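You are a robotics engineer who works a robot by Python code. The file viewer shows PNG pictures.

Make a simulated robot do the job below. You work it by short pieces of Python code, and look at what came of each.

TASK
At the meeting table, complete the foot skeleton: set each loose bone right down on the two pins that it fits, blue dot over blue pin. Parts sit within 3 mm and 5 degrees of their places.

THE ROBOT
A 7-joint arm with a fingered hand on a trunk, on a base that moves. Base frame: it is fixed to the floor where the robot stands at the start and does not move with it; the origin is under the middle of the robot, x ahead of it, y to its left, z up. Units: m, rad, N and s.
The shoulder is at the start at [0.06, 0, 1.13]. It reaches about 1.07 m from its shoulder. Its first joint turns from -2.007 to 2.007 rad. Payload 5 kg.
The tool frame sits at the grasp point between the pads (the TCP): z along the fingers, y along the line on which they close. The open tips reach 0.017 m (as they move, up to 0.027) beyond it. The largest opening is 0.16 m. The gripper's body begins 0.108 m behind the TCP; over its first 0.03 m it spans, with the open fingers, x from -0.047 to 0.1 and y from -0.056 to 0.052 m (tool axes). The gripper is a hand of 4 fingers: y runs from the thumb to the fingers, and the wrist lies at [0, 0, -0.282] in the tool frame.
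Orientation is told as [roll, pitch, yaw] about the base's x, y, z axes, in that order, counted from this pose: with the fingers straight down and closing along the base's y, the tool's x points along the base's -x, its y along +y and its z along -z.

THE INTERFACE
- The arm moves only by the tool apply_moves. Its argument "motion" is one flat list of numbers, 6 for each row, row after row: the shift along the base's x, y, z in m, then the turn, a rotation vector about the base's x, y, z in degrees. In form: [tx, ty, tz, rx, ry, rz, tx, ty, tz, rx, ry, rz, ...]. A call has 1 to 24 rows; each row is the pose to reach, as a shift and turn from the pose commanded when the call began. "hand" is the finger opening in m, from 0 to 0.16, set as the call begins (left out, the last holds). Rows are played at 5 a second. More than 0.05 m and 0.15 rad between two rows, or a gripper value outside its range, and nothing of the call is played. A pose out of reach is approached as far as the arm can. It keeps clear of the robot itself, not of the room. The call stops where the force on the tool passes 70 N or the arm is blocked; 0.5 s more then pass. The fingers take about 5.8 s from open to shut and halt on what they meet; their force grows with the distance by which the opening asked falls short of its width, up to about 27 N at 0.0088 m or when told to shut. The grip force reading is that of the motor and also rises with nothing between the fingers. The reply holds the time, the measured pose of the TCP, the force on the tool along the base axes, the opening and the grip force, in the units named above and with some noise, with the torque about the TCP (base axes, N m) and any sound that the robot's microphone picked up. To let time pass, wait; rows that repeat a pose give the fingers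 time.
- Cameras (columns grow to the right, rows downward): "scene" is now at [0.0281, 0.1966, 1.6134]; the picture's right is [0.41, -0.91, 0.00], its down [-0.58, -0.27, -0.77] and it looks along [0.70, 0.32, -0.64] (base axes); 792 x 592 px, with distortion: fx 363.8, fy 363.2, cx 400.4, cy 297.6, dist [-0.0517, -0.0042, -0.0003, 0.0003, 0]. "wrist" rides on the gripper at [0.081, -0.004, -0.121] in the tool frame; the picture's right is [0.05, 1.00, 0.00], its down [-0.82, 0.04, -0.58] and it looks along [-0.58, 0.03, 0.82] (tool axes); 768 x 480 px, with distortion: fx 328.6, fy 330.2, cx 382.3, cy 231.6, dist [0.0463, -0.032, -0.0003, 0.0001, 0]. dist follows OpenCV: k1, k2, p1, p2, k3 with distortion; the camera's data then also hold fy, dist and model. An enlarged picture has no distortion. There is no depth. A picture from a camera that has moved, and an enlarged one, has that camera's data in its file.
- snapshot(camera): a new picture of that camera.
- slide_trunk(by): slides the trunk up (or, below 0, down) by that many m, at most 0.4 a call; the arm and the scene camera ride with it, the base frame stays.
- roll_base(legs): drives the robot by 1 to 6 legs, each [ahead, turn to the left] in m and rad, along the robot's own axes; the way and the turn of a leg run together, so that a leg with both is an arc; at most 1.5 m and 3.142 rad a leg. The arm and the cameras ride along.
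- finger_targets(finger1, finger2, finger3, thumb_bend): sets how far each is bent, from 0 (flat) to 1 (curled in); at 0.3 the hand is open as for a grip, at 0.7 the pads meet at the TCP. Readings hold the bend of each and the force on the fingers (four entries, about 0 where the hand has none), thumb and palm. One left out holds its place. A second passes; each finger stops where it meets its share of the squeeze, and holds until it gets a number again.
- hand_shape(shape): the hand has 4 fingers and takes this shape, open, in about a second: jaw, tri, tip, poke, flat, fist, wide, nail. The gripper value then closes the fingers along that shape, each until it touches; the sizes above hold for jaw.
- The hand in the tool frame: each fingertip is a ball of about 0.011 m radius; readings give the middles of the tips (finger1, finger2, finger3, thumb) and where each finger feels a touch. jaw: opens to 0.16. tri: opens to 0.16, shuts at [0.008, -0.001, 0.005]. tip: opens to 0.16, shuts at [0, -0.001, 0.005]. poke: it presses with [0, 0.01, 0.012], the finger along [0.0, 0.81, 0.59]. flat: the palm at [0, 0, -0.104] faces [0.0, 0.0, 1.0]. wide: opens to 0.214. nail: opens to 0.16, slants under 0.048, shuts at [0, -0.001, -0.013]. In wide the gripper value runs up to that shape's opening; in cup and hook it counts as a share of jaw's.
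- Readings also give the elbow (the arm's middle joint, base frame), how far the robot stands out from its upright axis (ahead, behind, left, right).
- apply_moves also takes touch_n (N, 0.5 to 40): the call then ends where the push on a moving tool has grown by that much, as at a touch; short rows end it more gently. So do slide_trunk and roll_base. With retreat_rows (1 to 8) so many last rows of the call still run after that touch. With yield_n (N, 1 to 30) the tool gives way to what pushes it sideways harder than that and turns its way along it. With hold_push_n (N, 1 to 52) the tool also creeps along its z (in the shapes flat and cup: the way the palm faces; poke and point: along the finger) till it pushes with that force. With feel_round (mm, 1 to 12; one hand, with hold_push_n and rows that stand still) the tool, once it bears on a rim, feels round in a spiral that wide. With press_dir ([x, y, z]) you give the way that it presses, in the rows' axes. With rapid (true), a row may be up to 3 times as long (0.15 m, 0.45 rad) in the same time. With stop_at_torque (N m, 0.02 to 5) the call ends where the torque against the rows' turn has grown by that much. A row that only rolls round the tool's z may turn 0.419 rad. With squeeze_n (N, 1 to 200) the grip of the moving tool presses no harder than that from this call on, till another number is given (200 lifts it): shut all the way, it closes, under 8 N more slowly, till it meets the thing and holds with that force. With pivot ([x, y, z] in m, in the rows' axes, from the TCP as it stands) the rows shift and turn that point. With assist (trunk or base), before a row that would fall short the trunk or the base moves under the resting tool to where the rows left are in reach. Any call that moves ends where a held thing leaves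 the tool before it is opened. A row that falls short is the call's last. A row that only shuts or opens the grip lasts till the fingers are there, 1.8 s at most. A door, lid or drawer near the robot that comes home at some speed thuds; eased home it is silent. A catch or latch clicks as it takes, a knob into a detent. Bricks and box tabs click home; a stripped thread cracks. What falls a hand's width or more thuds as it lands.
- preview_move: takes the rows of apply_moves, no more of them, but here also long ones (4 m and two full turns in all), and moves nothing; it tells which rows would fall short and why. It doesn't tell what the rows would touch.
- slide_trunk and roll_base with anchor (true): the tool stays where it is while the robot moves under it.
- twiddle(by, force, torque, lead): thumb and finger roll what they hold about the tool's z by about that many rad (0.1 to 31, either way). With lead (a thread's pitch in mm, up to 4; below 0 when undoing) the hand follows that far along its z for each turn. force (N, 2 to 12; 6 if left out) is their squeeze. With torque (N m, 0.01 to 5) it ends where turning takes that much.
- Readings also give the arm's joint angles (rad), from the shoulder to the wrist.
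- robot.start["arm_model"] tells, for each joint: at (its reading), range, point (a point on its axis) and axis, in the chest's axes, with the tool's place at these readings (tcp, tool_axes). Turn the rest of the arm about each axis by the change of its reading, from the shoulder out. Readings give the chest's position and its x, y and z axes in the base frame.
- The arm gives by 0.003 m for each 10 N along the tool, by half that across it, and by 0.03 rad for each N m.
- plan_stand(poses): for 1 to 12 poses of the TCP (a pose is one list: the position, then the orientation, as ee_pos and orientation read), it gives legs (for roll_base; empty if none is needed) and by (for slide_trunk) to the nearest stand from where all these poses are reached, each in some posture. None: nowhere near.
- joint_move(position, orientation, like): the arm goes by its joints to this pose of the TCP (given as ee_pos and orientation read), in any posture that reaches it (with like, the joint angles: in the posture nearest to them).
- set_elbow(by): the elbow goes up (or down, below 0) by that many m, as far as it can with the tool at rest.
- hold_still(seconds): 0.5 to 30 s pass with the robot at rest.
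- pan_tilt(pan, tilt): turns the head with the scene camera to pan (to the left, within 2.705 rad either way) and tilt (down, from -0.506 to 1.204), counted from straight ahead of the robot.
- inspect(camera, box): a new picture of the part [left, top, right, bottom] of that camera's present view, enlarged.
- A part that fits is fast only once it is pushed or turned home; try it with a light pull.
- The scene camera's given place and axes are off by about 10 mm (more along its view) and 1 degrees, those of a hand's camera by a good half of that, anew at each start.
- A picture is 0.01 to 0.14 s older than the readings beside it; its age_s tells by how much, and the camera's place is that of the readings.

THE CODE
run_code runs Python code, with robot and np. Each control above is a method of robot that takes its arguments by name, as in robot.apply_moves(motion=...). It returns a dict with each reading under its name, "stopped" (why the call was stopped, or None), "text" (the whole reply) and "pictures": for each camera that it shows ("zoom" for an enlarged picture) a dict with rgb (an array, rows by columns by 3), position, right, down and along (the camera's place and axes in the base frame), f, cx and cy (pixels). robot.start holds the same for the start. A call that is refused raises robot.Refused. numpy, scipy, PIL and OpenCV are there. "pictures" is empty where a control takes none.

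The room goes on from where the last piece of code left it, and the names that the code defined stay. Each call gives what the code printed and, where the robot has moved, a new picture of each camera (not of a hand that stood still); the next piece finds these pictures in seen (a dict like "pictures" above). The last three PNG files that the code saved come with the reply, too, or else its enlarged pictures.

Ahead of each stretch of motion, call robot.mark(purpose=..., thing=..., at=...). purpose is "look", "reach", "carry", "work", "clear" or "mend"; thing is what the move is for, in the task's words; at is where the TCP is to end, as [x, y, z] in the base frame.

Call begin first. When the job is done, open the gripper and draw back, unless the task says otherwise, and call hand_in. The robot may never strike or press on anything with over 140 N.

Request:
begin()

```text
The code runs in /workdir/runs/start0.
time_s: 0.0
ee_pos: [0.539, -0.0835, 1.0017]
orientation: [0.0, -0.001, -0.001]
ft_force: [1.0, 0.0, 0.2]
ft_torque: [0.0, 0.0, 0.0]
gripper_width: 0.16
grasp_force: 0.0
shape: jaw
bend: [0.3, 0.3, 0.3, 0.3]
finger forces: [0.0, 0.1, 0.0, 0.0, 0.0, 0.0]
fingertips: [[0.0299, 0.0895, 0.0076], [-0.0001, 0.0906, 0.0065], [-0.0299, 0.0895, 0.0063], [0.0, -0.0923, 0.004]]
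joint angles: [0.19, 0.288, 0.019, 1.929, -0.298, 1.082, -2.032]
elbow: [0.2041, -0.0264, 1.49]
trunk travel left (down, up): [-0.739, 0.251]
robot x, y, heading: [-0.0011, 0.0033, 0.001]
stands out: [0.6, 0.302, 0.345, 0.345]
chest position: [-0.0006, 0.0004, 1.13]
chest axes: [[1.0, 0.0, 0.0], [0.0, 1.0, 0.0], [0.0, 0.0, 1.0]]
head pan, tilt: [0.426, 0.696]
at 0 s; pictures: scene, wrist
```

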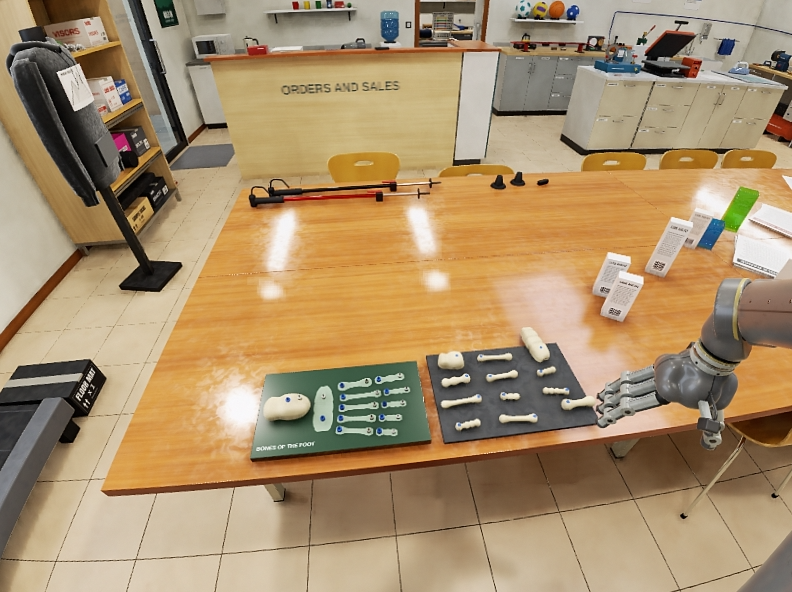

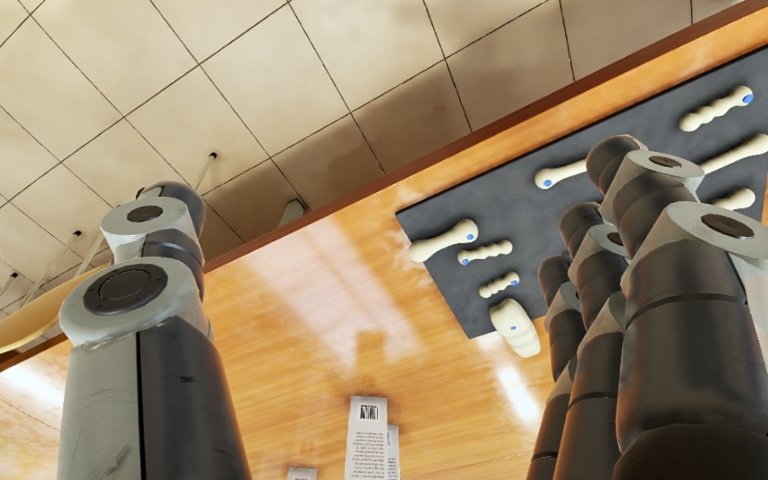

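```python
import cv2, json
from PIL import Image
print(robot.start.keys())
for k,v in robot.start.items():
    if k not in ('pictures','text'): print(k, v)
def save(p,name): Image.fromarray(p['rgb']).save(name)
a=robot.inspect(camera='scene',box=[240,340,440,490])['pictures']['zoom']
b=robot.inspect(camera='scene',box=[415,310,615,460])['pictures']['zoom']
print({k:v for k,v in a.items() if k!='rgb'}, a['rgb'].shape)
print({k:v for k,v in robot.start['pictures']['scene'].items() if k!='rgb'})
print({k:v for k,v in robot.start['pictures']['wrist'].items() if k!='rgb'})
save(a,'a.png'); save(b,'b.png')
```

```text
dict_keys(['stopped', 'text', 'time_s', 'ee_pos', 'orientation', 'ft_force', 'ft_torque', 'gripper_width', 'grasp_force', 'shape', 'bend', 'finger forces', 'fingertips', 'joint angles', 'elbow', 'trunk travel left (down, up)', 'robot x, y, heading', 'stands out', 'chest position', 'chest axes', 'head pan, tilt', 'pictures', 'arm_model'])
stopped None
time_s 0.0
ee_pos [0.539, -0.0835, 1.0017]
orientation [0.0, -0.001, -0.001]
ft_force [1.0, 0.0, 0.2]
ft_torque [0.0, 0.0, 0.0]
gripper_width 0.16
grasp_force 0.0
shape jaw
bend [0.3, 0.3, 0.3, 0.3]
finger forces [0.0, 0.1, 0.0, 0.0, 0.0, 0.0]
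fingertips [[0.0299, 0.0895, 0.0076], [-0.0001, 0.0906, 0.0065], [-0.0299, 0.0895, 0.0063], [0.0, -0.0923, 0.004]]
joint angles [0.19, 0.288, 0.019, 1.929, -0.298, 1.082, -2.032]
elbow [0.2041, -0.0264, 1.49]
trunk travel left (down, up) [-0.739, 0.251]
robot x, y, heading [-0.0011, 0.0033, 0.001]
stands out [0.6, 0.302, 0.345, 0.345]
chest position [-0.0006, 0.0004, 1.13]
chest axes [[1.0, 0.0, 0.0], [0.0, 1.0, 0.0], [0.0, 0.0, 1.0]]
head pan, tilt [0.426, 0.696]
arm_model {'at': [0.19042, 0.28868, 0.0192, 1.92807, -0.29863, 1.08245, -2.03087], 'range': [[-1.95477, 1.95477], [-0.31416, 2.70526], [-2.56563, 2.56563], [0.03491, 2.56563], [-2.86234, 2.86234], [-2.86234, 2.86234], [-3.00197, 3.00197]], 'point': [[0.0599, 0.0, -0.0999], [0.0599, 0.0, 0.0001], [0.0924, -0.0063, 0.1113], [0.2054, -0.0273, 0.3597], [0.3279, -0.0484, 0.3155], [0.5384, -0.0841, 0.1546], [0.5384, -0.0841, 0.0846]], 'axis': [[0.0, 0.0, -1.0], [0.1893, 0.9819, 0.0], [0.2795, -0.0539, 0.9586], [0.1713, 0.9852, 0.0055], [0.7873, -0.1335, -0.6019], [0.3846, 0.7759, -0.5], [0.0001, 0.0002, -1.0]], 'slides': [False, False, False, False, False, False, False], 'tcp': [0.5384, -0.084, -0.1271], 'tool_axes': [[-1.0, 0.0001, -0.0001], [0.0001, 1.0, 0.0002], [0.0001, 0.0002, -1.0]]}
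{'position': array([0.0281, 0.1966, 1.6134]), 'right': array([ 0.4133, -0.9106,  0.    ]), 'down': array([-0.5843, -0.2652, -0.7669]), 'along': array([ 0.6984,  0.317 , -0.6417]), 'f': 1373.2, 'cx': 631.5, 'cy': -160.7, 'age_s': 0.025} (588, 792, 3)
{'position': array([0.0281, 0.1966, 1.6134]), 'right': array([ 0.4133, -0.9106,  0.    ]), 'down': array([-0.5843, -0.2652, -0.7669]), 'along': array([ 0.6984,  0.317 , -0.6417]), 'f': 363.8, 'cx': 400.4, 'cy': 297.6, 'fy': 363.2, 'dist': array([-0.0517, -0.0042, -0.0003,  0.0003,  0.    ]), 'model': 'radial', 'age_s': 0.025}
{'position': array([ 0.4575, -0.0877,  1.1242]), 'right': array([-5.160e-02,  9.987e-01,  6.000e-04]), 'down': array([0.8151, 0.0418, 0.5777]), 'along': array([ 0.577 ,  0.0303, -0.8162]), 'f': 328.6, 'cx': 382.3, 'cy': 231.6, 'fy': 330.2, 'dist': array([ 0.0463, -0.032 , -0.0003,  0.0001,  0.    ]), 'model': 'radial', 'age_s': 0.025}
at 0 s; pictures: a.png, b.png
```

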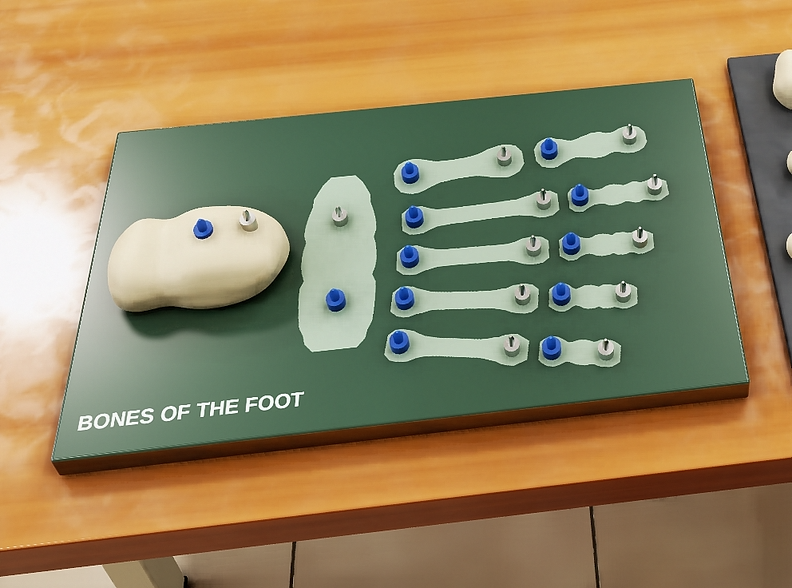

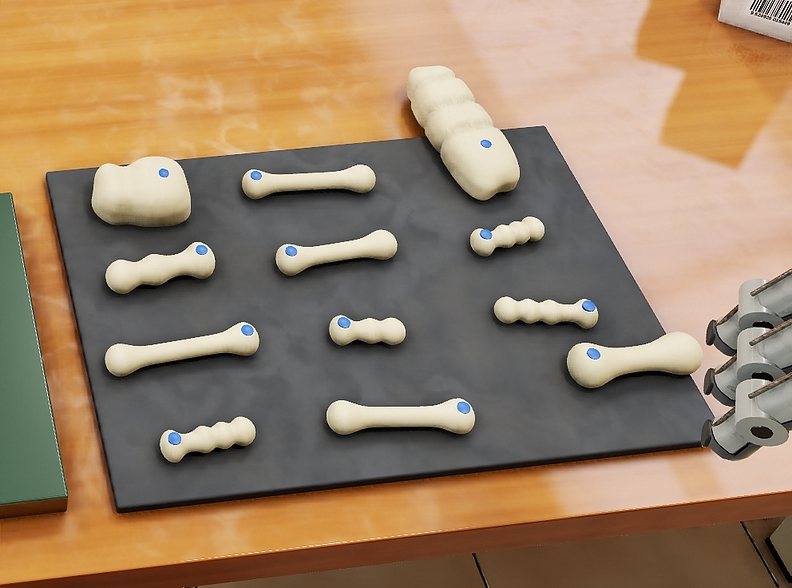

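```python
def insp(cam,box):
    return robot.inspect(camera=cam,box=box)['pictures']['zoom']
S0={}
S0['pins']=insp('scene',[325,365,420,445])
S0['heel']=insp('scene',[255,375,345,440])
S0['b1']=insp('scene',[430,340,530,415])
for k,v in S0.items(): save(v,k+'.png'); print(k,v['f'],v['cx'],v['cy'],v['rgb'].shape)
```

```text
pins 2617.4 599.0 -487.0 (588, 792, 3)
heel 3114.4 1267.6 -661.1 (588, 792, 3)
b1 2788.9 -220.8 -325.6 (588, 792, 3)
at 0 s; pictures: pins.png, heel.png, b1.png
```

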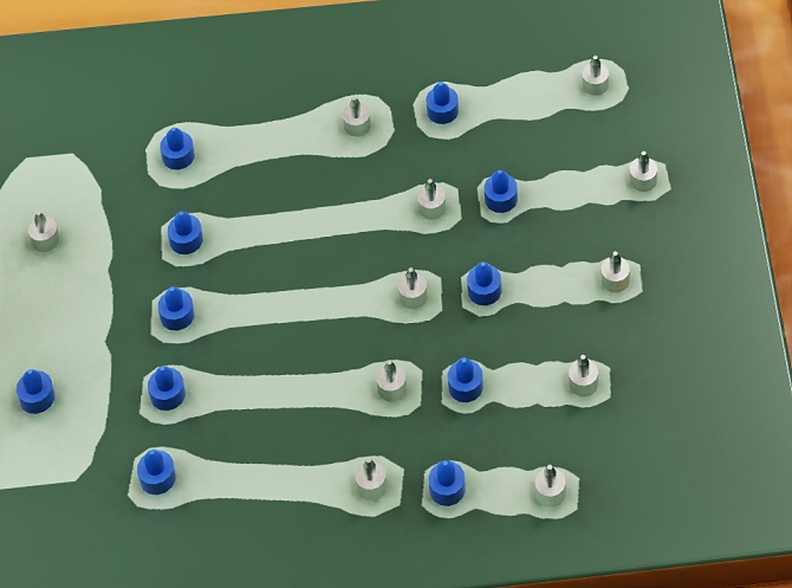

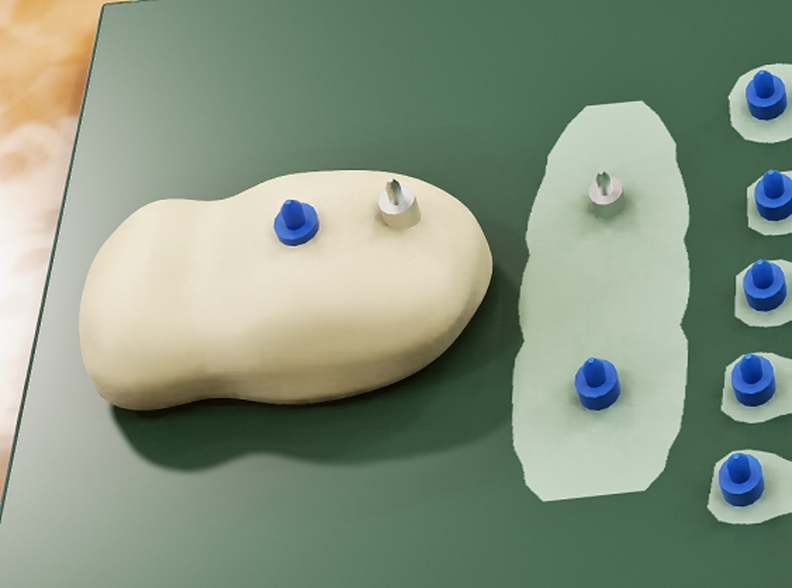

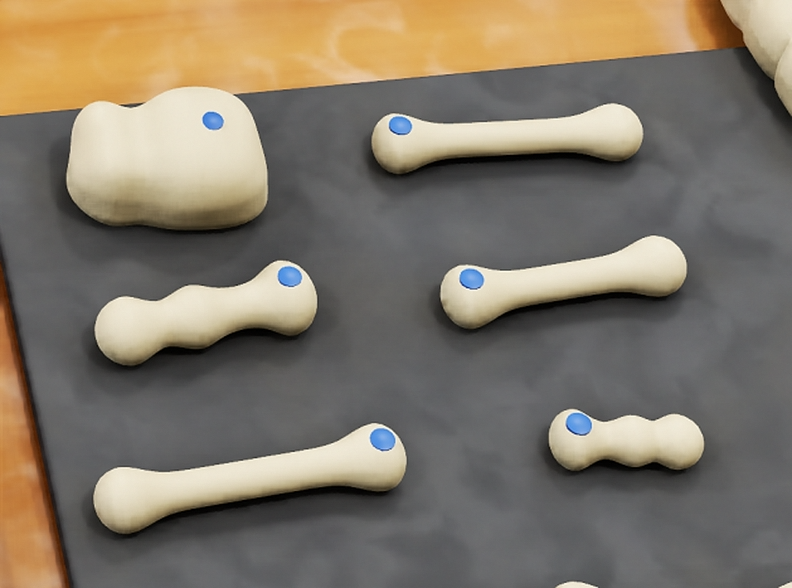

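```python
S0['b2']=insp('scene',[510,320,610,415])
S0['b3']=insp('scene',[435,385,545,450])
W0={}
W0['a']=insp('wrist',[385,185,585,365])
W0['b']=insp('wrist',[520,60,768,230])
save(S0['b2'],'b2.png'); save(W0['a'],'wa.png'); save(W0['b'],'wb.png')
for k,v in list(S0.items())+list(W0.items()): print(k,v['f'],v['cx'],v['cy'],v['rgb'].shape)
```

```text
pins 2617.4 599.0 -487.0 (588, 792, 3)
heel 3114.4 1267.6 -661.1 (588, 792, 3)
b1 2788.9 -220.8 -325.6 (588, 792, 3)
b2 2180.6 -578.0 -135.3 (588, 792, 3)
b3 2558.6 -244.0 -562.4 (588, 792, 3)
a 884.6 111.0 124.7 (480, 768, 3)
b 920.8 -353.4 484.1 (480, 768, 3)
at 0 s; pictures: b2.png, wa.png, wb.png
```

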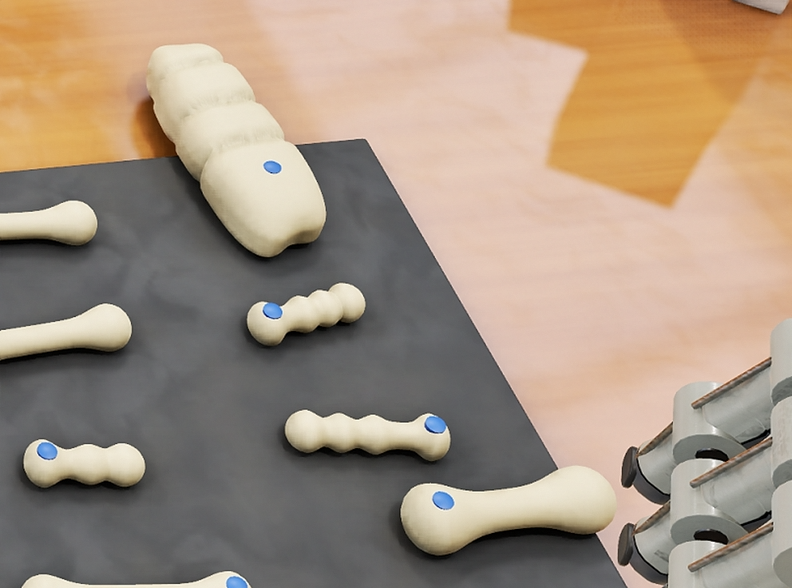

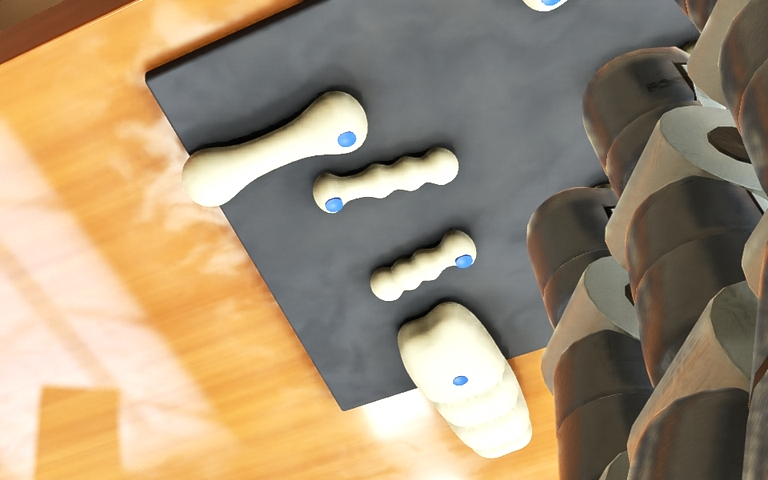

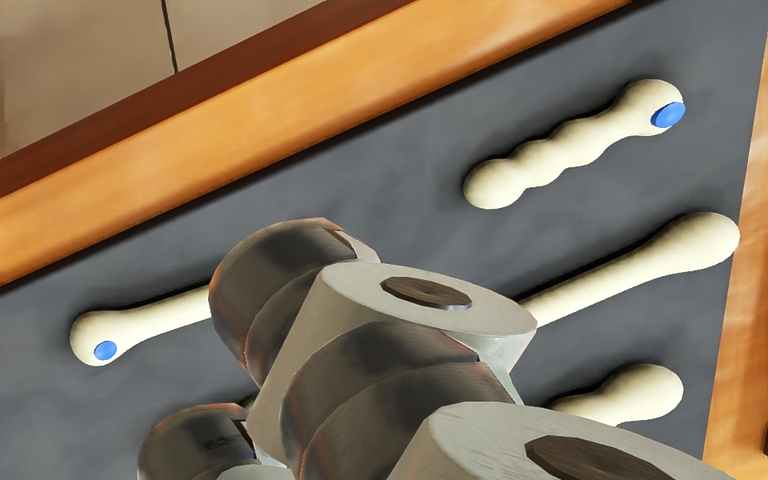

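```python
from scipy import ndimage as ndi
from scipy.spatial.transform import Rotation as Rot
from scipy.optimize import least_squares
np.set_printoptions(precision=4,suppress=True,linewidth=160)
def camR(p): return np.stack([p['right'],p['down'],p['along']],1)
def norm_xy(p,uv):
    uv=np.atleast_2d(np.array(uv,float))
    if 'dist' in p:
        K=np.array([[p['f'],0,p['cx']],[0,p.get('fy',p['f']),p['cy']],[0,0,1]])
        return cv2.undistortPoints(uv.reshape(-1,1,2),K,np.array(p['dist'],float)).reshape(-1,2)
    return (uv-[p['cx'],p['cy']])/p['f']
def ray(p,uv):
    n=norm_xy(p,uv)[0]
    d=camR(p)@np.array([n[0],n[1],1]); return np.array(p['position']),d/np.linalg.norm(d)
def onz(p,uv,z):
    o,d=ray(p,uv); return o+d*(z-o[2])/d[2]
def tri(rays):
    A=np.zeros((3,3));b=np.zeros(3)
    for o,d in rays:
        M=np.eye(3)-np.outer(d,d);A+=M;b+=M@o
    X=np.linalg.solve(A,b)
    return X,[np.linalg.norm(np.cross(X-o,d)) for o,d in rays]
def blues(p,minarea=15):
    im=p['rgb'].astype(float)
    m=(im[...,2]>im[...,0]*1.35+15)&(im[...,2]>im[...,1]*1.1+5)
    l,n=ndi.label(m); out=[]
    for i in range(1,n+1):
        yy,xx=np.nonzero(l==i)
        if len(yy)>=minarea: out.append((round(xx.mean(),2),round(yy.mean(),2),len(yy)))
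    return out
for k,v in list(S0.items())+list(W0.items())+[('B',b)]: print(k,[tuple(float(x) for x in q) for q in blues(v)])
print(tri([ray(S0['b2'],(272,166.5)),ray(W0['a'],(460,380))]))
print(tri([ray(S0['b2'],(272,311)),ray(W0['a'],(463.5,261))]))
print(tri([ray(S0['b2'],(435,424)),ray(W0['a'],(334,205))]))
print(tri([ray(S0['b2'],(443,500)),ray(W0['a'],(347,138))]))
print(tri([ray(S0['b2'],(366,139)),ray(W0['a'],(343,410))]))
print(tri([ray(b,(174,438)),ray(W0['b'],(668,114))]))
print(tri([ray(b,(463,407)),ray(W0['b'],(105,350))]))
```

```text
pins [(441.73, 103.67, 1065.0), (176.75, 149.05, 1126.0), (500.3, 191.59, 1144.0), (184.54, 233.03, 1195.0), (483.7, 283.72, 1210.0), (175.6, 308.62, 1244.0), (464.87, 379.94, 1279.0), (166.0, 388.1, 1306.0), (35.01, 391.24, 1326.0), (155.94, 471.71, 1377.0), (446.45, 482.64, 1369.0)]
heel [(765.76, 95.7, 1596.0), (773.76, 195.57, 1591.0), (295.59, 222.67, 1527.0), (764.31, 285.58, 1772.0), (752.92, 380.07, 1857.0), (597.02, 383.83, 1868.0), (741.02, 479.39, 1945.0)]
b1 [(212.36, 120.23, 286.0), (399.81, 125.25, 327.0), (289.09, 276.06, 382.0), (471.18, 278.52, 387.0), (578.39, 423.5, 443.0), (382.08, 438.99, 431.0)]
b2 [(272.18, 166.62, 161.0), (272.1, 310.2, 242.0), (435.04, 424.26, 289.0), (46.7, 450.48, 264.0), (442.75, 500.1, 283.0), (235.79, 582.54, 190.0)]
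b3 [(488.8, 124.78, 370.0), (308.93, 138.9, 368.0), (711.56, 282.84, 420.0), (173.41, 340.79, 450.0)]
a [(550.16, 1.92, 79.0), (346.58, 139.0, 219.0), (334.12, 204.69, 201.0), (463.79, 261.37, 189.0), (460.1, 380.46, 114.0)]
b [(668.47, 114.92, 619.0), (105.21, 350.1, 333.0)]
B [(485.67, 143.3, 64.0), (163.19, 172.6, 63.0), (255.64, 175.01, 78.0), (485.8, 233.67, 95.0), (200.99, 249.4, 90.0), (290.72, 250.52, 88.0), (588.56, 305.53, 114.0), (343.44, 322.0, 101.0), (246.72, 329.67, 98.0), (593.16, 353.23, 109.0), (463.11, 407.02, 113.0), (173.95, 438.06, 129.0)]
(array([0.8416, 0.1194, 0.8203]), [np.float64(0.008619297824493182), np.float64(0.00861929782449329)])
(array([0.7642, 0.1043, 0.808 ]), [np.float64(0.007351265268293026), np.float64(0.007351265268293097)])
(array([0.7263, 0.0309, 0.8128]), [np.float64(0.006676209606118349), np.float64(0.006676209606118068)])
(array([0.68  , 0.0258, 0.8225]), [np.float64(0.006135813388035836), np.float64(0.006135813388035934)])
(array([0.9124, 0.0763, 0.789 ]), [np.float64(0.009348821892366901), np.float64(0.00934882189236715)])
(array([0.5207, 0.2616, 0.8017]), [np.float64(0.004643963511332658), np.float64(0.004643963511332829)])
(array([0.6131, 0.0965, 0.8115]), [np.float64(0.005024807818443612), np.float64(0.005024807818443532)])
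at 0 s; pictures: none, as the robot has not moved
```

```python
for q in blues(a): print('pin',q[:2],onz(a,q[:2],0.81))
for q in blues(b): print('dot',q[:2],onz(b,q[:2],0.81))
for uv in [(118,132),(692,79),(748,381),(52,461)]: print('board',onz(a,uv,0.80))
for uv in [(47,171),(545,126),(715,445),(116,510)]: print('mat',onz(b,uv,0.79))
sc=robot.start['pictures']['scene']
for uv in [(102,490),(400,466),(600,440),(780,408),(241,190)]: print('table',onz(sc,uv,0.785))
print(robot.start['text'])
```

```text
pin (np.float64(548.7), np.float64(149.02)) [0.5623 0.5044 0.81  ]
pin (np.float64(409.7), np.float64(172.85)) [0.5033 0.5844 0.81  ]
pin (np.float64(579.3), np.float64(194.88)) [0.5362 0.4671 0.81  ]
pin (np.float64(413.8), np.float64(216.66)) [0.4732 0.5627 0.81  ]
pin (np.float64(202.61), np.float64(228.76)) [0.4055 0.6886 0.81  ]
pin (np.float64(570.67), np.float64(243.16)) [0.4989 0.4554 0.81  ]
pin (np.float64(409.07), np.float64(256.37)) [0.4451 0.5493 0.81  ]
pin (np.float64(560.69), np.float64(293.52)) [0.4622 0.4445 0.81  ]
pin (np.float64(404.12), np.float64(298.13)) [0.4171 0.5358 0.81  ]
pin (np.float64(335.42), np.float64(299.8)) [0.3975 0.5759 0.81  ]
pin (np.float64(398.77), np.float64(341.99)) [0.3891 0.5225 0.81  ]
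pin (np.float64(551.15), np.float64(347.58)) [0.4256 0.4328 0.81  ]
dot (np.float64(485.67), np.float64(143.3)) [0.8644 0.1164 0.81  ]
dot (np.float64(163.19), np.float64(172.6)) [0.7315 0.3368 0.81  ]
dot (np.float64(255.64), np.float64(175.01)) [0.7583 0.2718 0.81  ]
dot (np.float64(485.8), np.float64(233.67)) [0.773  0.1038 0.81  ]
dot (np.float64(200.99), np.float64(249.4)) [0.6729 0.2897 0.81  ]
dot (np.float64(290.72), np.float64(250.52)) [0.6988 0.2303 0.81  ]
dot (np.float64(588.56), np.float64(305.53)) [0.7377 0.0297 0.81  ]
dot (np.float64(343.44), np.float64(322.0)) [0.6535 0.1825 0.81  ]
dot (np.float64(246.72), np.float64(329.67)) [0.6198 0.2416 0.81  ]
dot (np.float64(593.16), np.float64(353.23)) [0.6983 0.0235 0.81  ]
dot (np.float64(463.11), np.float64(407.02)) [0.6202 0.0973 0.81  ]
dot (np.float64(173.95), np.float64(438.06)) [0.5207 0.2627 0.81  ]
board [0.4517 0.8037 0.8   ]
board [0.6727 0.4384 0.8   ]
board [0.4614 0.313  0.8   ]
board [0.2415 0.6747 0.8   ]
mat [0.7129 0.4239 0.79  ]
mat [0.9246 0.0732 0.79  ]
mat [ 0.6744 -0.0594  0.79  ]
mat [0.4702 0.2827 0.79  ]
table [0.0333 0.9392 0.785 ]
table [0.3785 0.3567 0.785 ]
table [ 0.6346 -0.0669  0.785 ]
table [ 0.9289 -0.5461  0.785 ]
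table [1.4192 1.8131 0.785 ]
time_s: 0.0
ee_pos: [0.539, -0.0835, 1.0017]
orientation: [0.0, -0.001, -0.001]
ft_force: [1.0, 0.0, 0.2]
ft_torque: [0.0, 0.0, 0.0]
gripper_width: 0.16
grasp_force: 0.0
shape: jaw
bend: [0.3, 0.3, 0.3, 0.3]
finger forces: [0.0, 0.1, 0.0, 0.0, 0.0, 0.0]
fingertips: [[0.0299, 0.0895, 0.0076], [-0.0001, 0.0906, 0.0065], [-0.0299, 0.0895, 0.0063], [0.0, -0.0923, 0.004]]
joint angles: [0.19, 0.288, 0.019, 1.929, -0.298, 1.082, -2.032]
elbow: [0.2041, -0.0264, 1.49]
trunk travel left (down, up): [-0.739, 0.251]
robot x, y, heading: [-0.0011, 0.0033, 0.001]
stands out: [0.6, 0.302, 0.345, 0.345]
chest position: [-0.0006, 0.0004, 1.13]
chest axes: [[1.0, 0.0, 0.0], [0.0, 1.0, 0.0], [0.0, 0.0, 1.0]]
head pan, tilt: [0.426, 0.696]
at 0 s; pictures: none, as the robot has not moved
```

```python
for i in range(5):
    r=robot.snapshot(camera='wrist'); p=r['pictures']['wrist']
    print(r.keys() if i==0 else '', p['position'],p['right'],p['along'], r.get('ee_pos'), r.get('time_s'))
print(r['text'])
h=insp('scene',[585,330,765,460]); save(h,'h.png')
h2=insp('scene',[585,365,675,435]); save(h2,'h2.png')
save(S0['b3'],'b3.png')
```

```text
dict_keys(['stopped', 'text', 'taken', 'pictures']) [ 0.4575 -0.0877  1.1242] [-0.0516  0.9987  0.0006] [ 0.577   0.0303 -0.8162] None None
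 [ 0.4575 -0.0877  1.1242] [-0.0516  0.9987  0.0006] [ 0.577   0.0303 -0.8162] None None
 [ 0.4575 -0.0877  1.1242] [-0.0516  0.9987  0.0006] [ 0.577   0.0303 -0.8162] None None
 [ 0.4575 -0.0877  1.1242] [-0.0516  0.9987  0.0006] [ 0.577   0.0303 -0.8162] None None
 [ 0.4575 -0.0877  1.1242] [-0.0516  0.9987  0.0006] [ 0.577   0.0303 -0.8162] None None
taken
at 0 s; pictures: h.png, h2.png, b3.png
```

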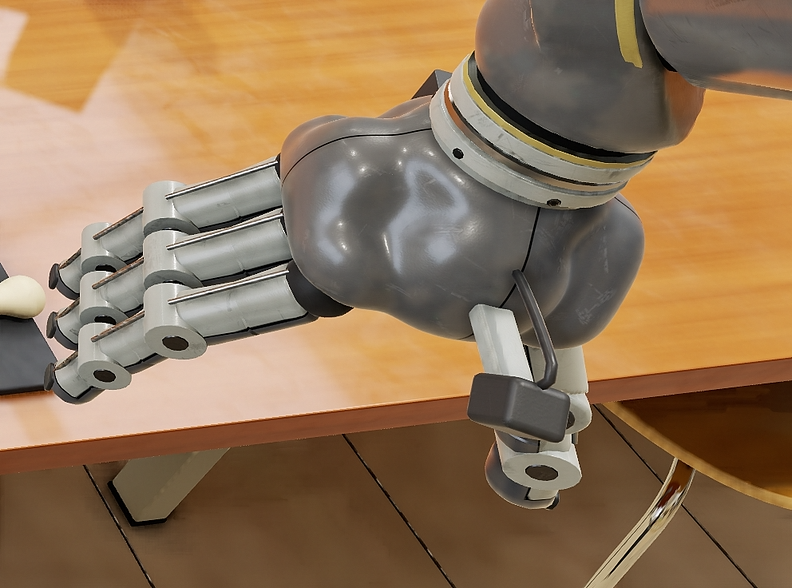

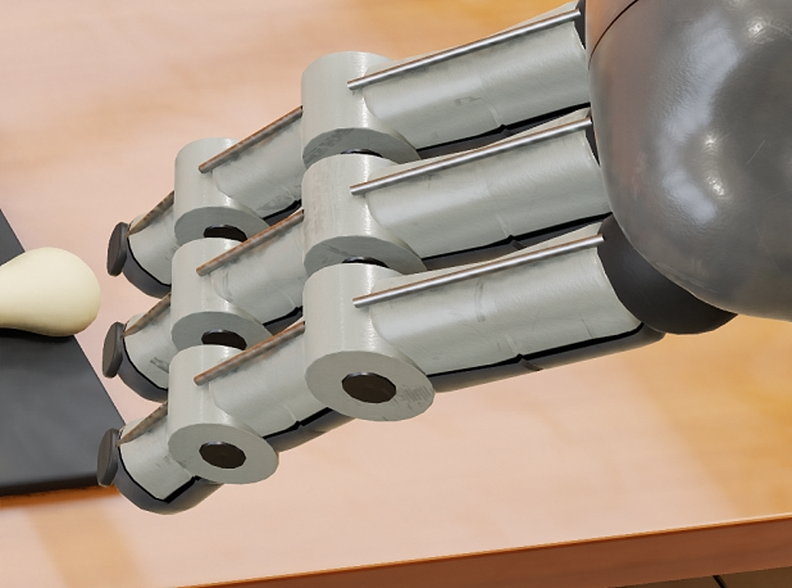

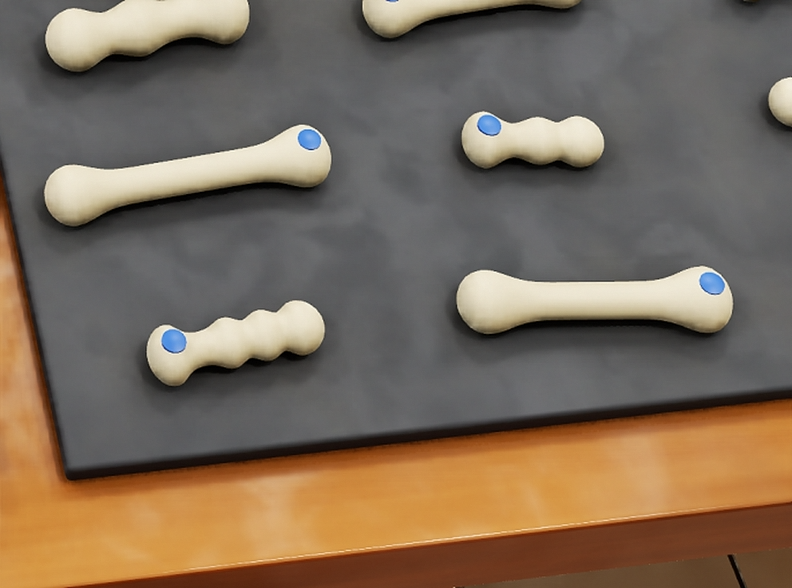

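```python
S6={}
S6['board']=insp('scene',[290,355,422,453])
S6['heel']=insp('scene',[240,360,372,458])
S6['m1']=insp('scene',[425,345,557,443])
S6['m2']=insp('scene',[475,322,607,420])
for k,v in S6.items(): print(k,v['f'],v['cx'],v['cy'])
z1=insp('scene',[355,410,395,440]); save(z1,'z1.png')
z2=insp('scene',[358,368,398,398]); save(z2,'z2.png')
print(z1['f'],z2['f'])
# rectified view
th=np.radians(-59.0); EU=np.array([np.cos(th),np.sin(th),0]); EV=np.array([-np.sin(th),np.cos(th),0])
def proj(p,X):
    X=np.atleast_2d(X); c=(X-p['position'])@camR(p); x=c[:,0]/c[:,2]; y=c[:,1]/c[:,2]
    if 'dist' in p:
        k1,k2,p1,p2,k3=p['dist']; r2=x*x+y*y; s=1+k1*r2+k2*r2**2+k3*r2**3
        x,y=x*s+2*p1*x*y+p2*(r2+2*x*x), y*s+p1*(r2+2*y*y)+2*p2*x*y
    return np.stack([p['f']*x+p['cx'],p.get('fy',p['f'])*y+p['cy']],1)
def rect(p,u0,u1,v0,v1,z,res=0.00025):
    us=np.arange(u0,u1,res); vs=np.arange(v1,v0,-res)
    U,V=np.meshgrid(us,vs); X=U.reshape(-1,1)*EU+V.reshape(-1,1)*EV+[0,0,z]
    uv=proj(p,X).astype(np.float32).reshape(len(vs),len(us),2)
    return cv2.remap(p['rgb'],uv[...,0],uv[...,1],cv2.INTER_CUBIC)
X=onz(a,(409,256),0.80); print(X@EU,X@EV)
Image.fromarray(rect(S6['board'],-0.32,-0.04,0.57,0.78,0.80)).save('r1.png')
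```

```text
board 2125.1 659.8 -336.2
heel 2102.5 952.2 -362.2
m1 2116.8 -140.1 -276.4
m2 2103.9 -432.6 -140.8
4716.9 4716.9
-0.24271461317902368 0.6714490524943845
at 0 s; pictures: z1.png, z2.png, r1.png
```

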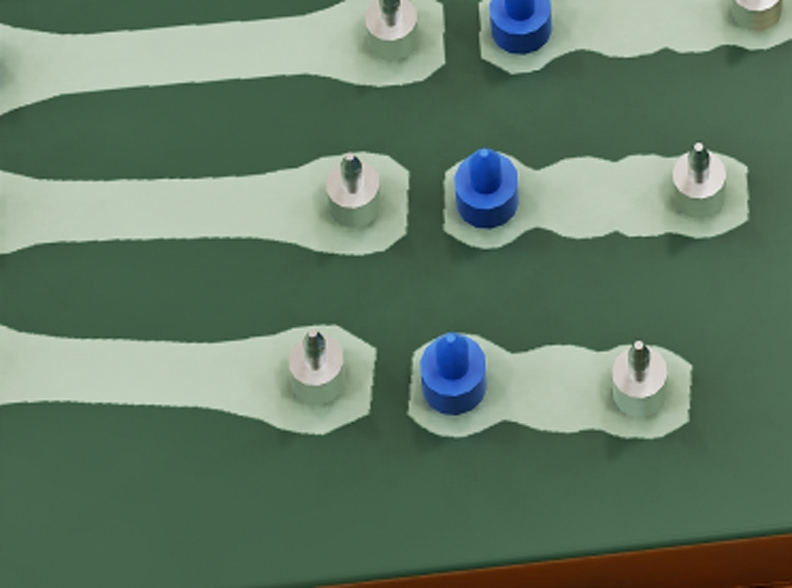

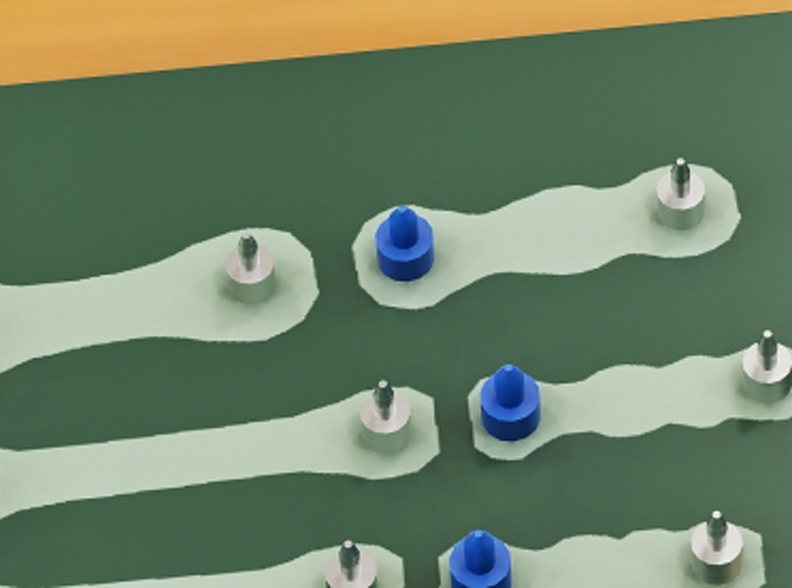

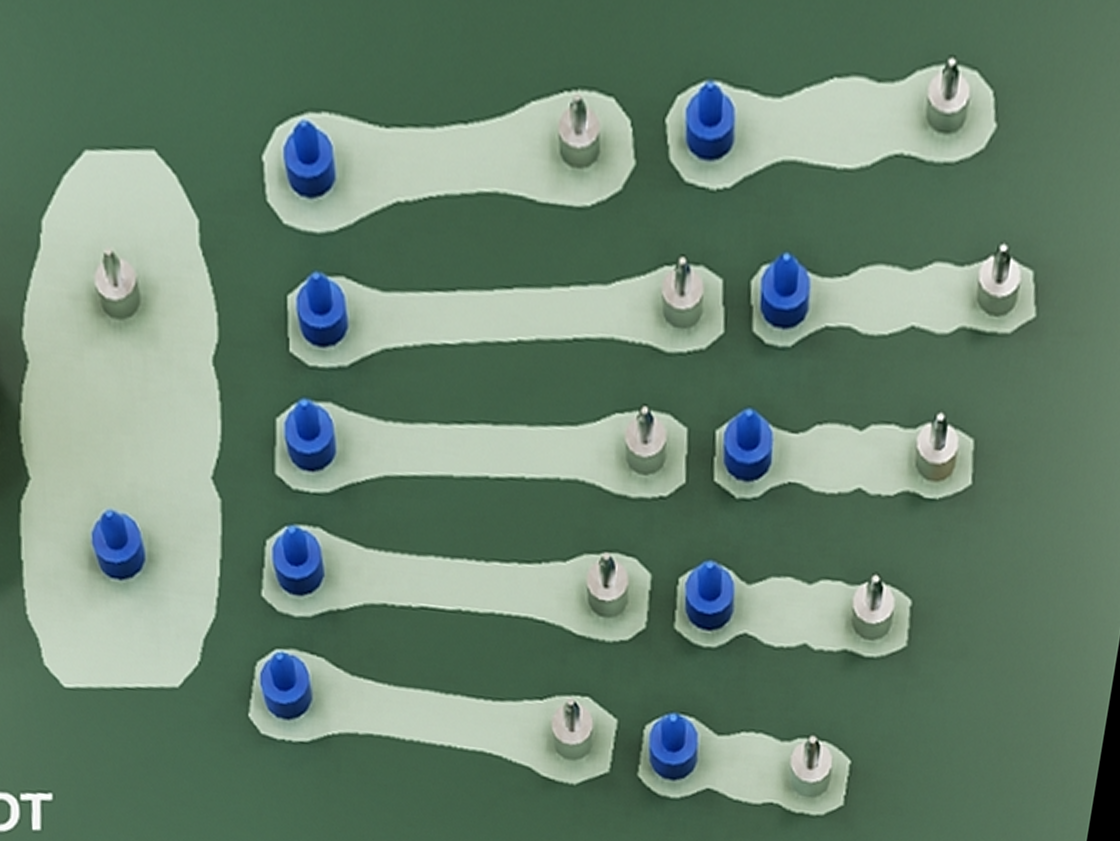

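```python
for uv in [(277,501),(618,458),(684,517),(775,496)]:
    X=onz(sc,uv,0); print(uv,X,X@EU,X@EV)
Image.fromarray(rect(b,-0.02,0.43,0.54,0.92,0.803,res=0.0004)).save('r2.png')
r=robot.plan_stand(poses=[[0.88,0.14,0.81,0,0,-1.03],[0.42,0.67,0.88,0,0,-1.03],[0.7,0.0,0.81,0,0,-1.03],[0.52,0.26,0.81,0,0,-1.03]])
print(r)
z=insp('scene',[505,320,571,370]); save(z,'z1.png')
z=insp('wrist',[470,285,560,365]); save(z,'z2.png')
```

```text
(277, 501) [0.3546 0.9145 0.    ] -0.6012227445622897 0.7749491298767083
(618, 458) [ 1.1459 -0.3996  0.    ] 0.9326576734041654 0.7763979862996958
(684, 517) [ 0.9729 -0.6705 -0.    ] 1.0758520618287974 0.4886179242687918
(775, 496) [ 1.2177 -1.0898 -0.    ] 1.5613505036384605 0.48249163726108085
{'stopped': None, 'text': 'legs: [[0.0, 0.321], [0.2372, 0.0], [0.0, -0.321]]\nby: 0.0', 'legs': [[0.0, 0.321], [0.2372, 0.0], [0.0, -0.321]], 'by': 0.0, 'pictures': {}}
at 0 s; pictures: scene, wrist, r2.png, z1.png, z2.png
```

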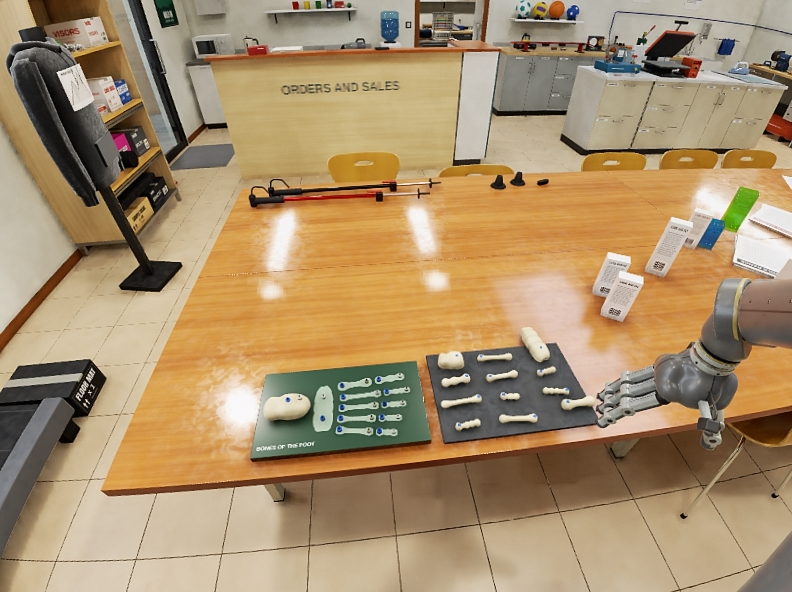

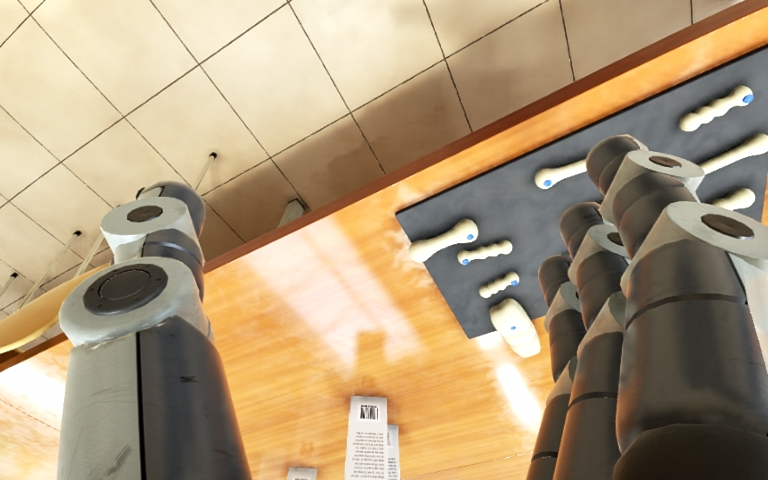

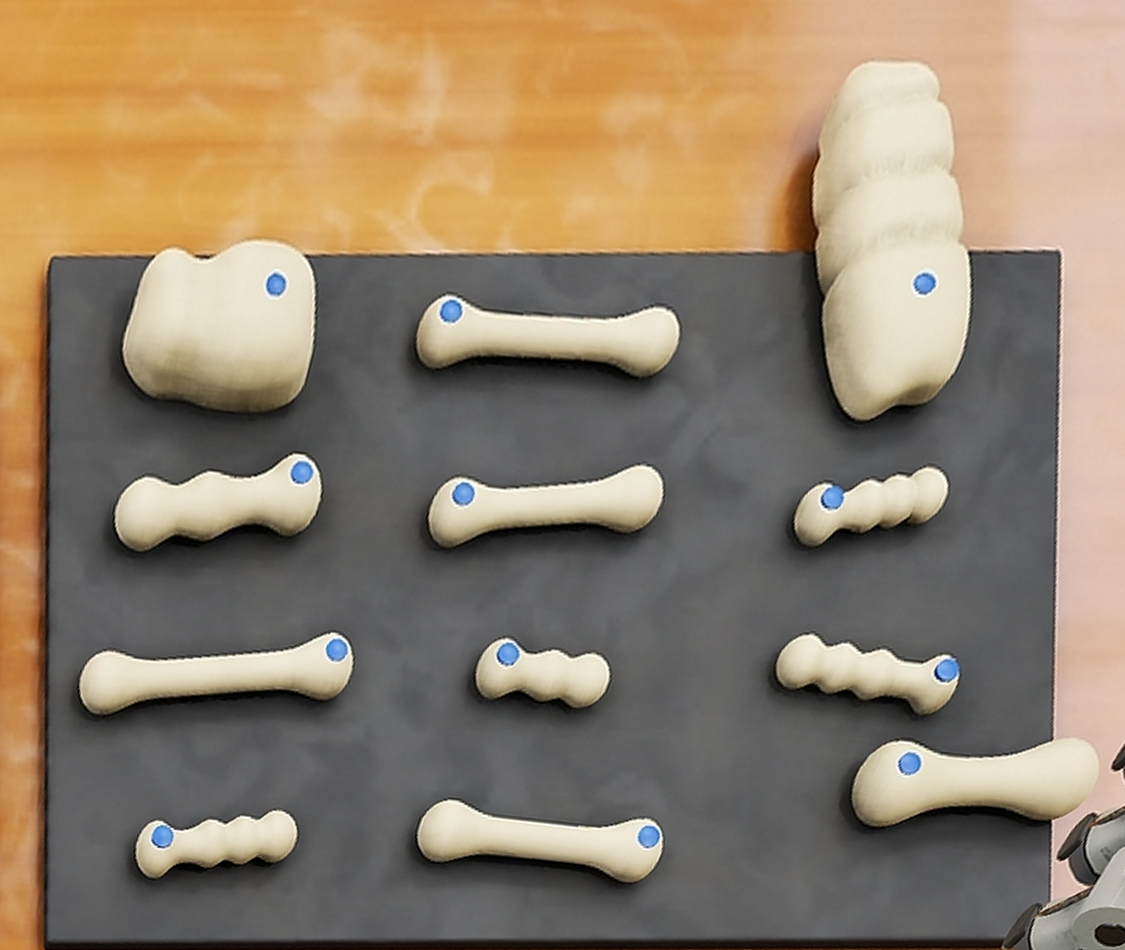

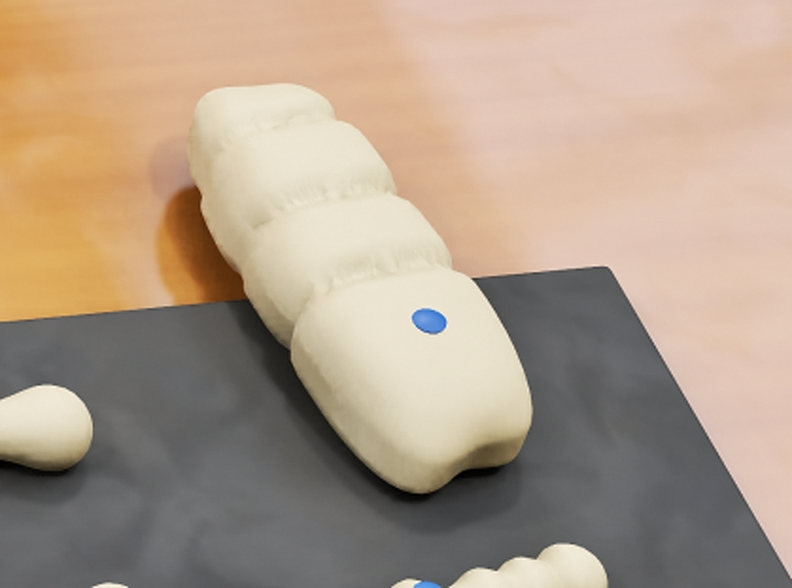

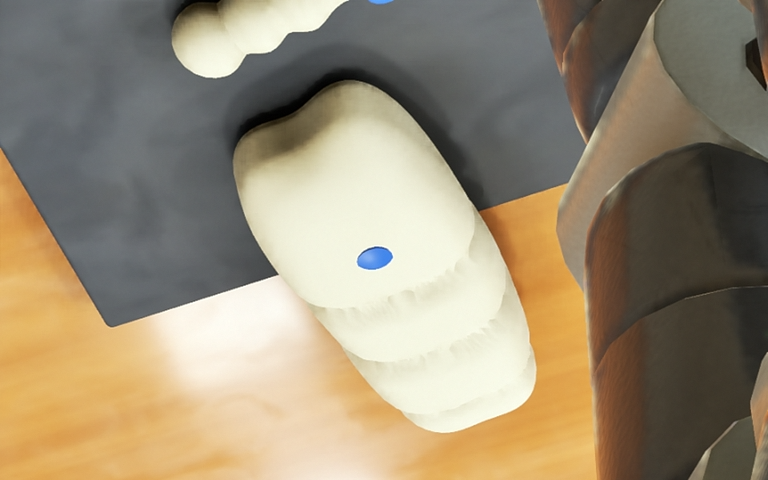

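```python
A0=a;B0=b
robot.mark(purpose='reach',thing='loose bones',at=[0.64,0.24,1.0])
r=robot.roll_base(legs=[[0.14,0.54]])
print(r['text'])
robot.mark(purpose='look',thing='foot skeleton board and loose bones',at=[0.64,0.24,1.0])
r=robot.pan_tilt(pan=-0.2,tilt=0.95)
print(r['text']); last=r
```

```text
time_s: 2.0
ee_pos: [0.6385, 0.2404, 1.0036]
orientation: [0.0, 0.0, 0.54]
ft_force: [-0.2, -1.1, -0.3]
ft_torque: [0.04, 0.0, 0.0]
gripper_width: 0.16
grasp_force: 0.1
shape: jaw
bend: [0.3, 0.3, 0.3, 0.3]
finger forces: [0.0, 0.0, 0.0, 0.0, 0.0, 0.0]
fingertips: [[0.0301, 0.0901, 0.0057], [0.0005, 0.0902, 0.0057], [-0.0299, 0.0894, 0.0054], [0.0, -0.0923, 0.004]]
joint angles: [0.19, 0.288, 0.019, 1.929, -0.3, 1.084, -2.03]
elbow: [0.325, 0.1185, 1.4913]
trunk travel left (down, up): [-0.739, 0.251]
robot x, y, heading: [0.1346, 0.0378, 0.54]
stands out: [0.6, 0.302, 0.345, 0.345]
chest position: [0.1348, 0.0363, 1.1295]
chest axes: [[0.8571, 0.5152, 0.0004], [-0.5152, 0.8571, 0.0002], [-0.0002, -0.0004, 1.0]]
head pan, tilt: [0.426, 0.696]
time_s: 3.4
ee_pos: [0.6374, 0.2434, 1.0026]
orientation: [0.0, 0.0, 0.54]
ft_force: [-0.2, -0.1, 0.3]
ft_torque: [-0.03, 0.0, 0.02]
gripper_width: 0.16
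grasp_force: 0.1
shape: jaw
bend: [0.3, 0.3, 0.3, 0.3]
finger forces: [0.1, 0.0, 0.0, 0.1, 0.1, 0.0]
fingertips: [[0.0301, 0.0901, 0.0057], [0.0005, 0.0902, 0.0057], [-0.0299, 0.0894, 0.0054], [0.0, -0.0923, 0.004]]
joint angles: [0.19, 0.288, 0.019, 1.929, -0.298, 1.084, -2.03]
elbow: [0.325, 0.1185, 1.4913]
trunk travel left (down, up): [-0.739, 0.251]
robot x, y, heading: [0.1346, 0.0378, 0.54]
stands out: [0.6, 0.302, 0.345, 0.345]
chest position: [0.135, 0.0367, 1.1295]
chest axes: [[0.8571, 0.5152, -0.0001], [-0.5152, 0.8571, 0.0], [0.0, 0.0001, 1.0]]
head pan, tilt: [-0.201, 0.948]
at 3 s; pictures: scene, wrist
```

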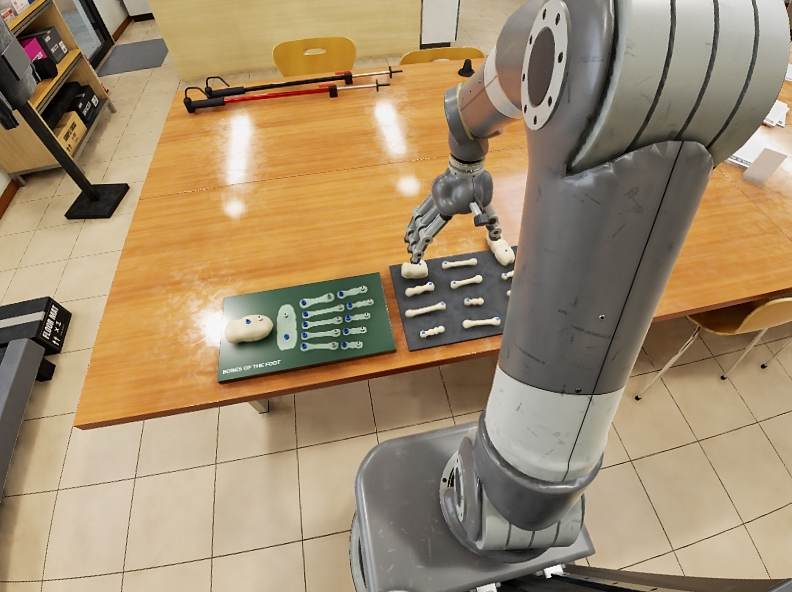

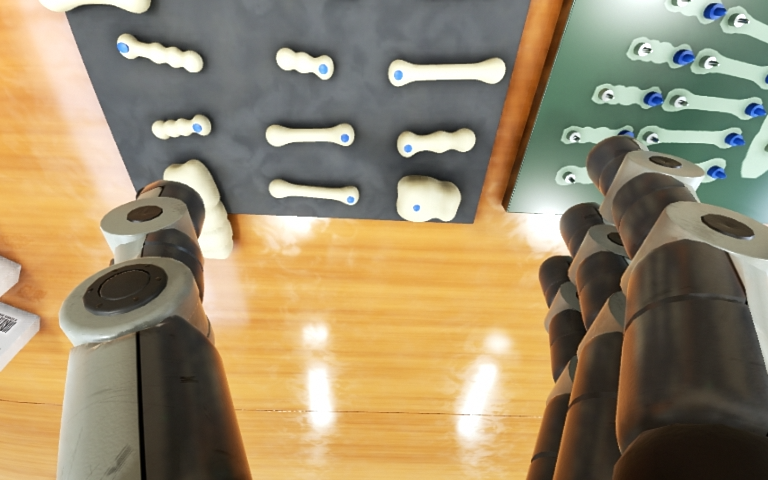

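```python
import time
def tiles(cam,box,zoom):
    W,H=(768,480) if cam=='wrist' else (792,592)
    w,h=W/zoom,H/zoom
    x0,y0,x1,y1=box
    nx=max(1,int(np.ceil((x1-x0-0.12*w)/(0.88*w)))); ny=max(1,int(np.ceil((y1-y0-0.12*h)/(0.88*h))))
    xs=np.linspace(x0,x1-w,nx) if nx>1 else [min(max(0,(x0+x1-w)/2),W-w)]
    ys=np.linspace(y0,y1-h,ny) if ny>1 else [min(max(0,(y0+y1-h)/2),H-h)]
    return [insp(cam,[int(x),int(y),int(x+w),int(y+h)]) for y in ys for x in xs]
def mosaic(ts,f=None):
    f=f or float(np.median([t['f'] for t in ts]))
    ex=np.array([[(-t['cx'])/t['f'],(t['rgb'].shape[1]-1-t['cx'])/t['f'],(-t['cy'])/t['f'],(t['rgb'].shape[0]-1-t['cy'])/t['f']] for t in ts])
    cx=-ex[:,0].min()*f; cy=-ex[:,2].min()*f; W=int(ex[:,1].max()*f+cx)+1; H=int(ex[:,3].max()*f+cy)+1
    acc=np.zeros((H,W,3),np.float32); ww=np.zeros((H,W),np.float32)
    for t in ts:
        s=f/t['f']; M=np.array([[s,0,cx-s*t['cx']],[0,s,cy-s*t['cy']]]); h,w=t['rgb'].shape[:2]
        wt=np.outer(np.minimum(np.arange(h),np.arange(h)[::-1]).clip(0,60),np.minimum(np.arange(w),np.arange(w)[::-1]).clip(0,60)).astype(np.float32)
        wt=cv2.warpAffine(wt,M,(W,H)); acc+=cv2.warpAffine(t['rgb'].astype(np.float32),M,(W,H),flags=cv2.INTER_CUBIC,borderMode=cv2.BORDER_REPLICATE)*wt[...,None]; ww+=wt
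    p={k:ts[0][k] for k in ('position','right','down','along')}
    p.update(rgb=(acc/np.maximum(ww,1e-6)[...,None]).clip(0,255).astype(np.uint8),f=f,cx=cx,cy=cy); return p
t0=time.time()
V={}
V['w1']=mosaic(tiles('wrist',[0,0,768,280],3)); print(time.time()-t0)
V['s1']=mosaic(tiles('scene',[210,235,520,390],5)); print(time.time()-t0)
V['s0']=mosaic([A0,B0]+list(S6.values())*3,2100.)
V['w0']=mosaic(list(W0.values()))
save(V['w1'],'a.png'); save(V['s1'],'b.png')
for k in V: print(k,{q:v for q,v in V[k].items() if q!='rgb'},V[k]['rgb'].shape)
print({q:v for q,v in seen['wrist'].items() if q!='rgb'})
```

```text
5.571449041366577
10.491807460784912
w1 {'position': array([0.5709, 0.1962, 1.125 ]), 'right': array([-0.5588,  0.8293, -0.0019]), 'down': array([0.6759, 0.4567, 0.5784]), 'along': array([ 0.4806,  0.3219, -0.8157]), 'f': 987.05, 'cx': np.float64(1187.620766172362), 'cy': np.float64(719.0451618122977)} (866, 2388, 3)
s1 {'position': array([0.0787, 0.1674, 1.5909]), 'right': array([ 0.3344, -0.9424,  0.    ]), 'down': array([-0.7655, -0.2717, -0.5833]), 'along': array([ 0.5497,  0.195 , -0.8123]), 'f': 1778.5, 'cx': np.float64(953.4747331364979), 'cy': np.float64(311.5)} (773, 1547, 3)
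s0 {'position': array([0.0281, 0.1966, 1.6134]), 'right': array([ 0.4133, -0.9106,  0.    ]), 'down': array([-0.5843, -0.2652, -0.7669]), 'along': array([ 0.6984,  0.317 , -0.6417]), 'f': 2100.0, 'cx': np.float64(965.7369647538595), 'cy': np.float64(-71.82883341823741)} (1072, 2251, 3)
w0 {'position': array([ 0.4575, -0.0877,  1.1242]), 'right': array([-0.0516,  0.9987,  0.0006]), 'down': array([0.8151, 0.0418, 0.5777]), 'along': array([ 0.577 ,  0.0303, -0.8162]), 'f': 902.7, 'cx': np.float64(113.27119602080036), 'cy': np.float64(474.58413336229376)} (837, 1212, 3)
{'position': array([0.5709, 0.1962, 1.125 ]), 'right': array([-0.5588,  0.8293, -0.0019]), 'down': array([0.6759, 0.4567, 0.5784]), 'along': array([ 0.4806,  0.3219, -0.8157]), 'f': 328.6, 'cx': 382.3, 'cy': 231.6, 'fy': 330.2, 'dist': array([ 0.0463, -0.032 , -0.0003,  0.0001,  0.    ]), 'model': 'radial', 'age_s': 0.056}
at 3 s; pictures: b.png
```

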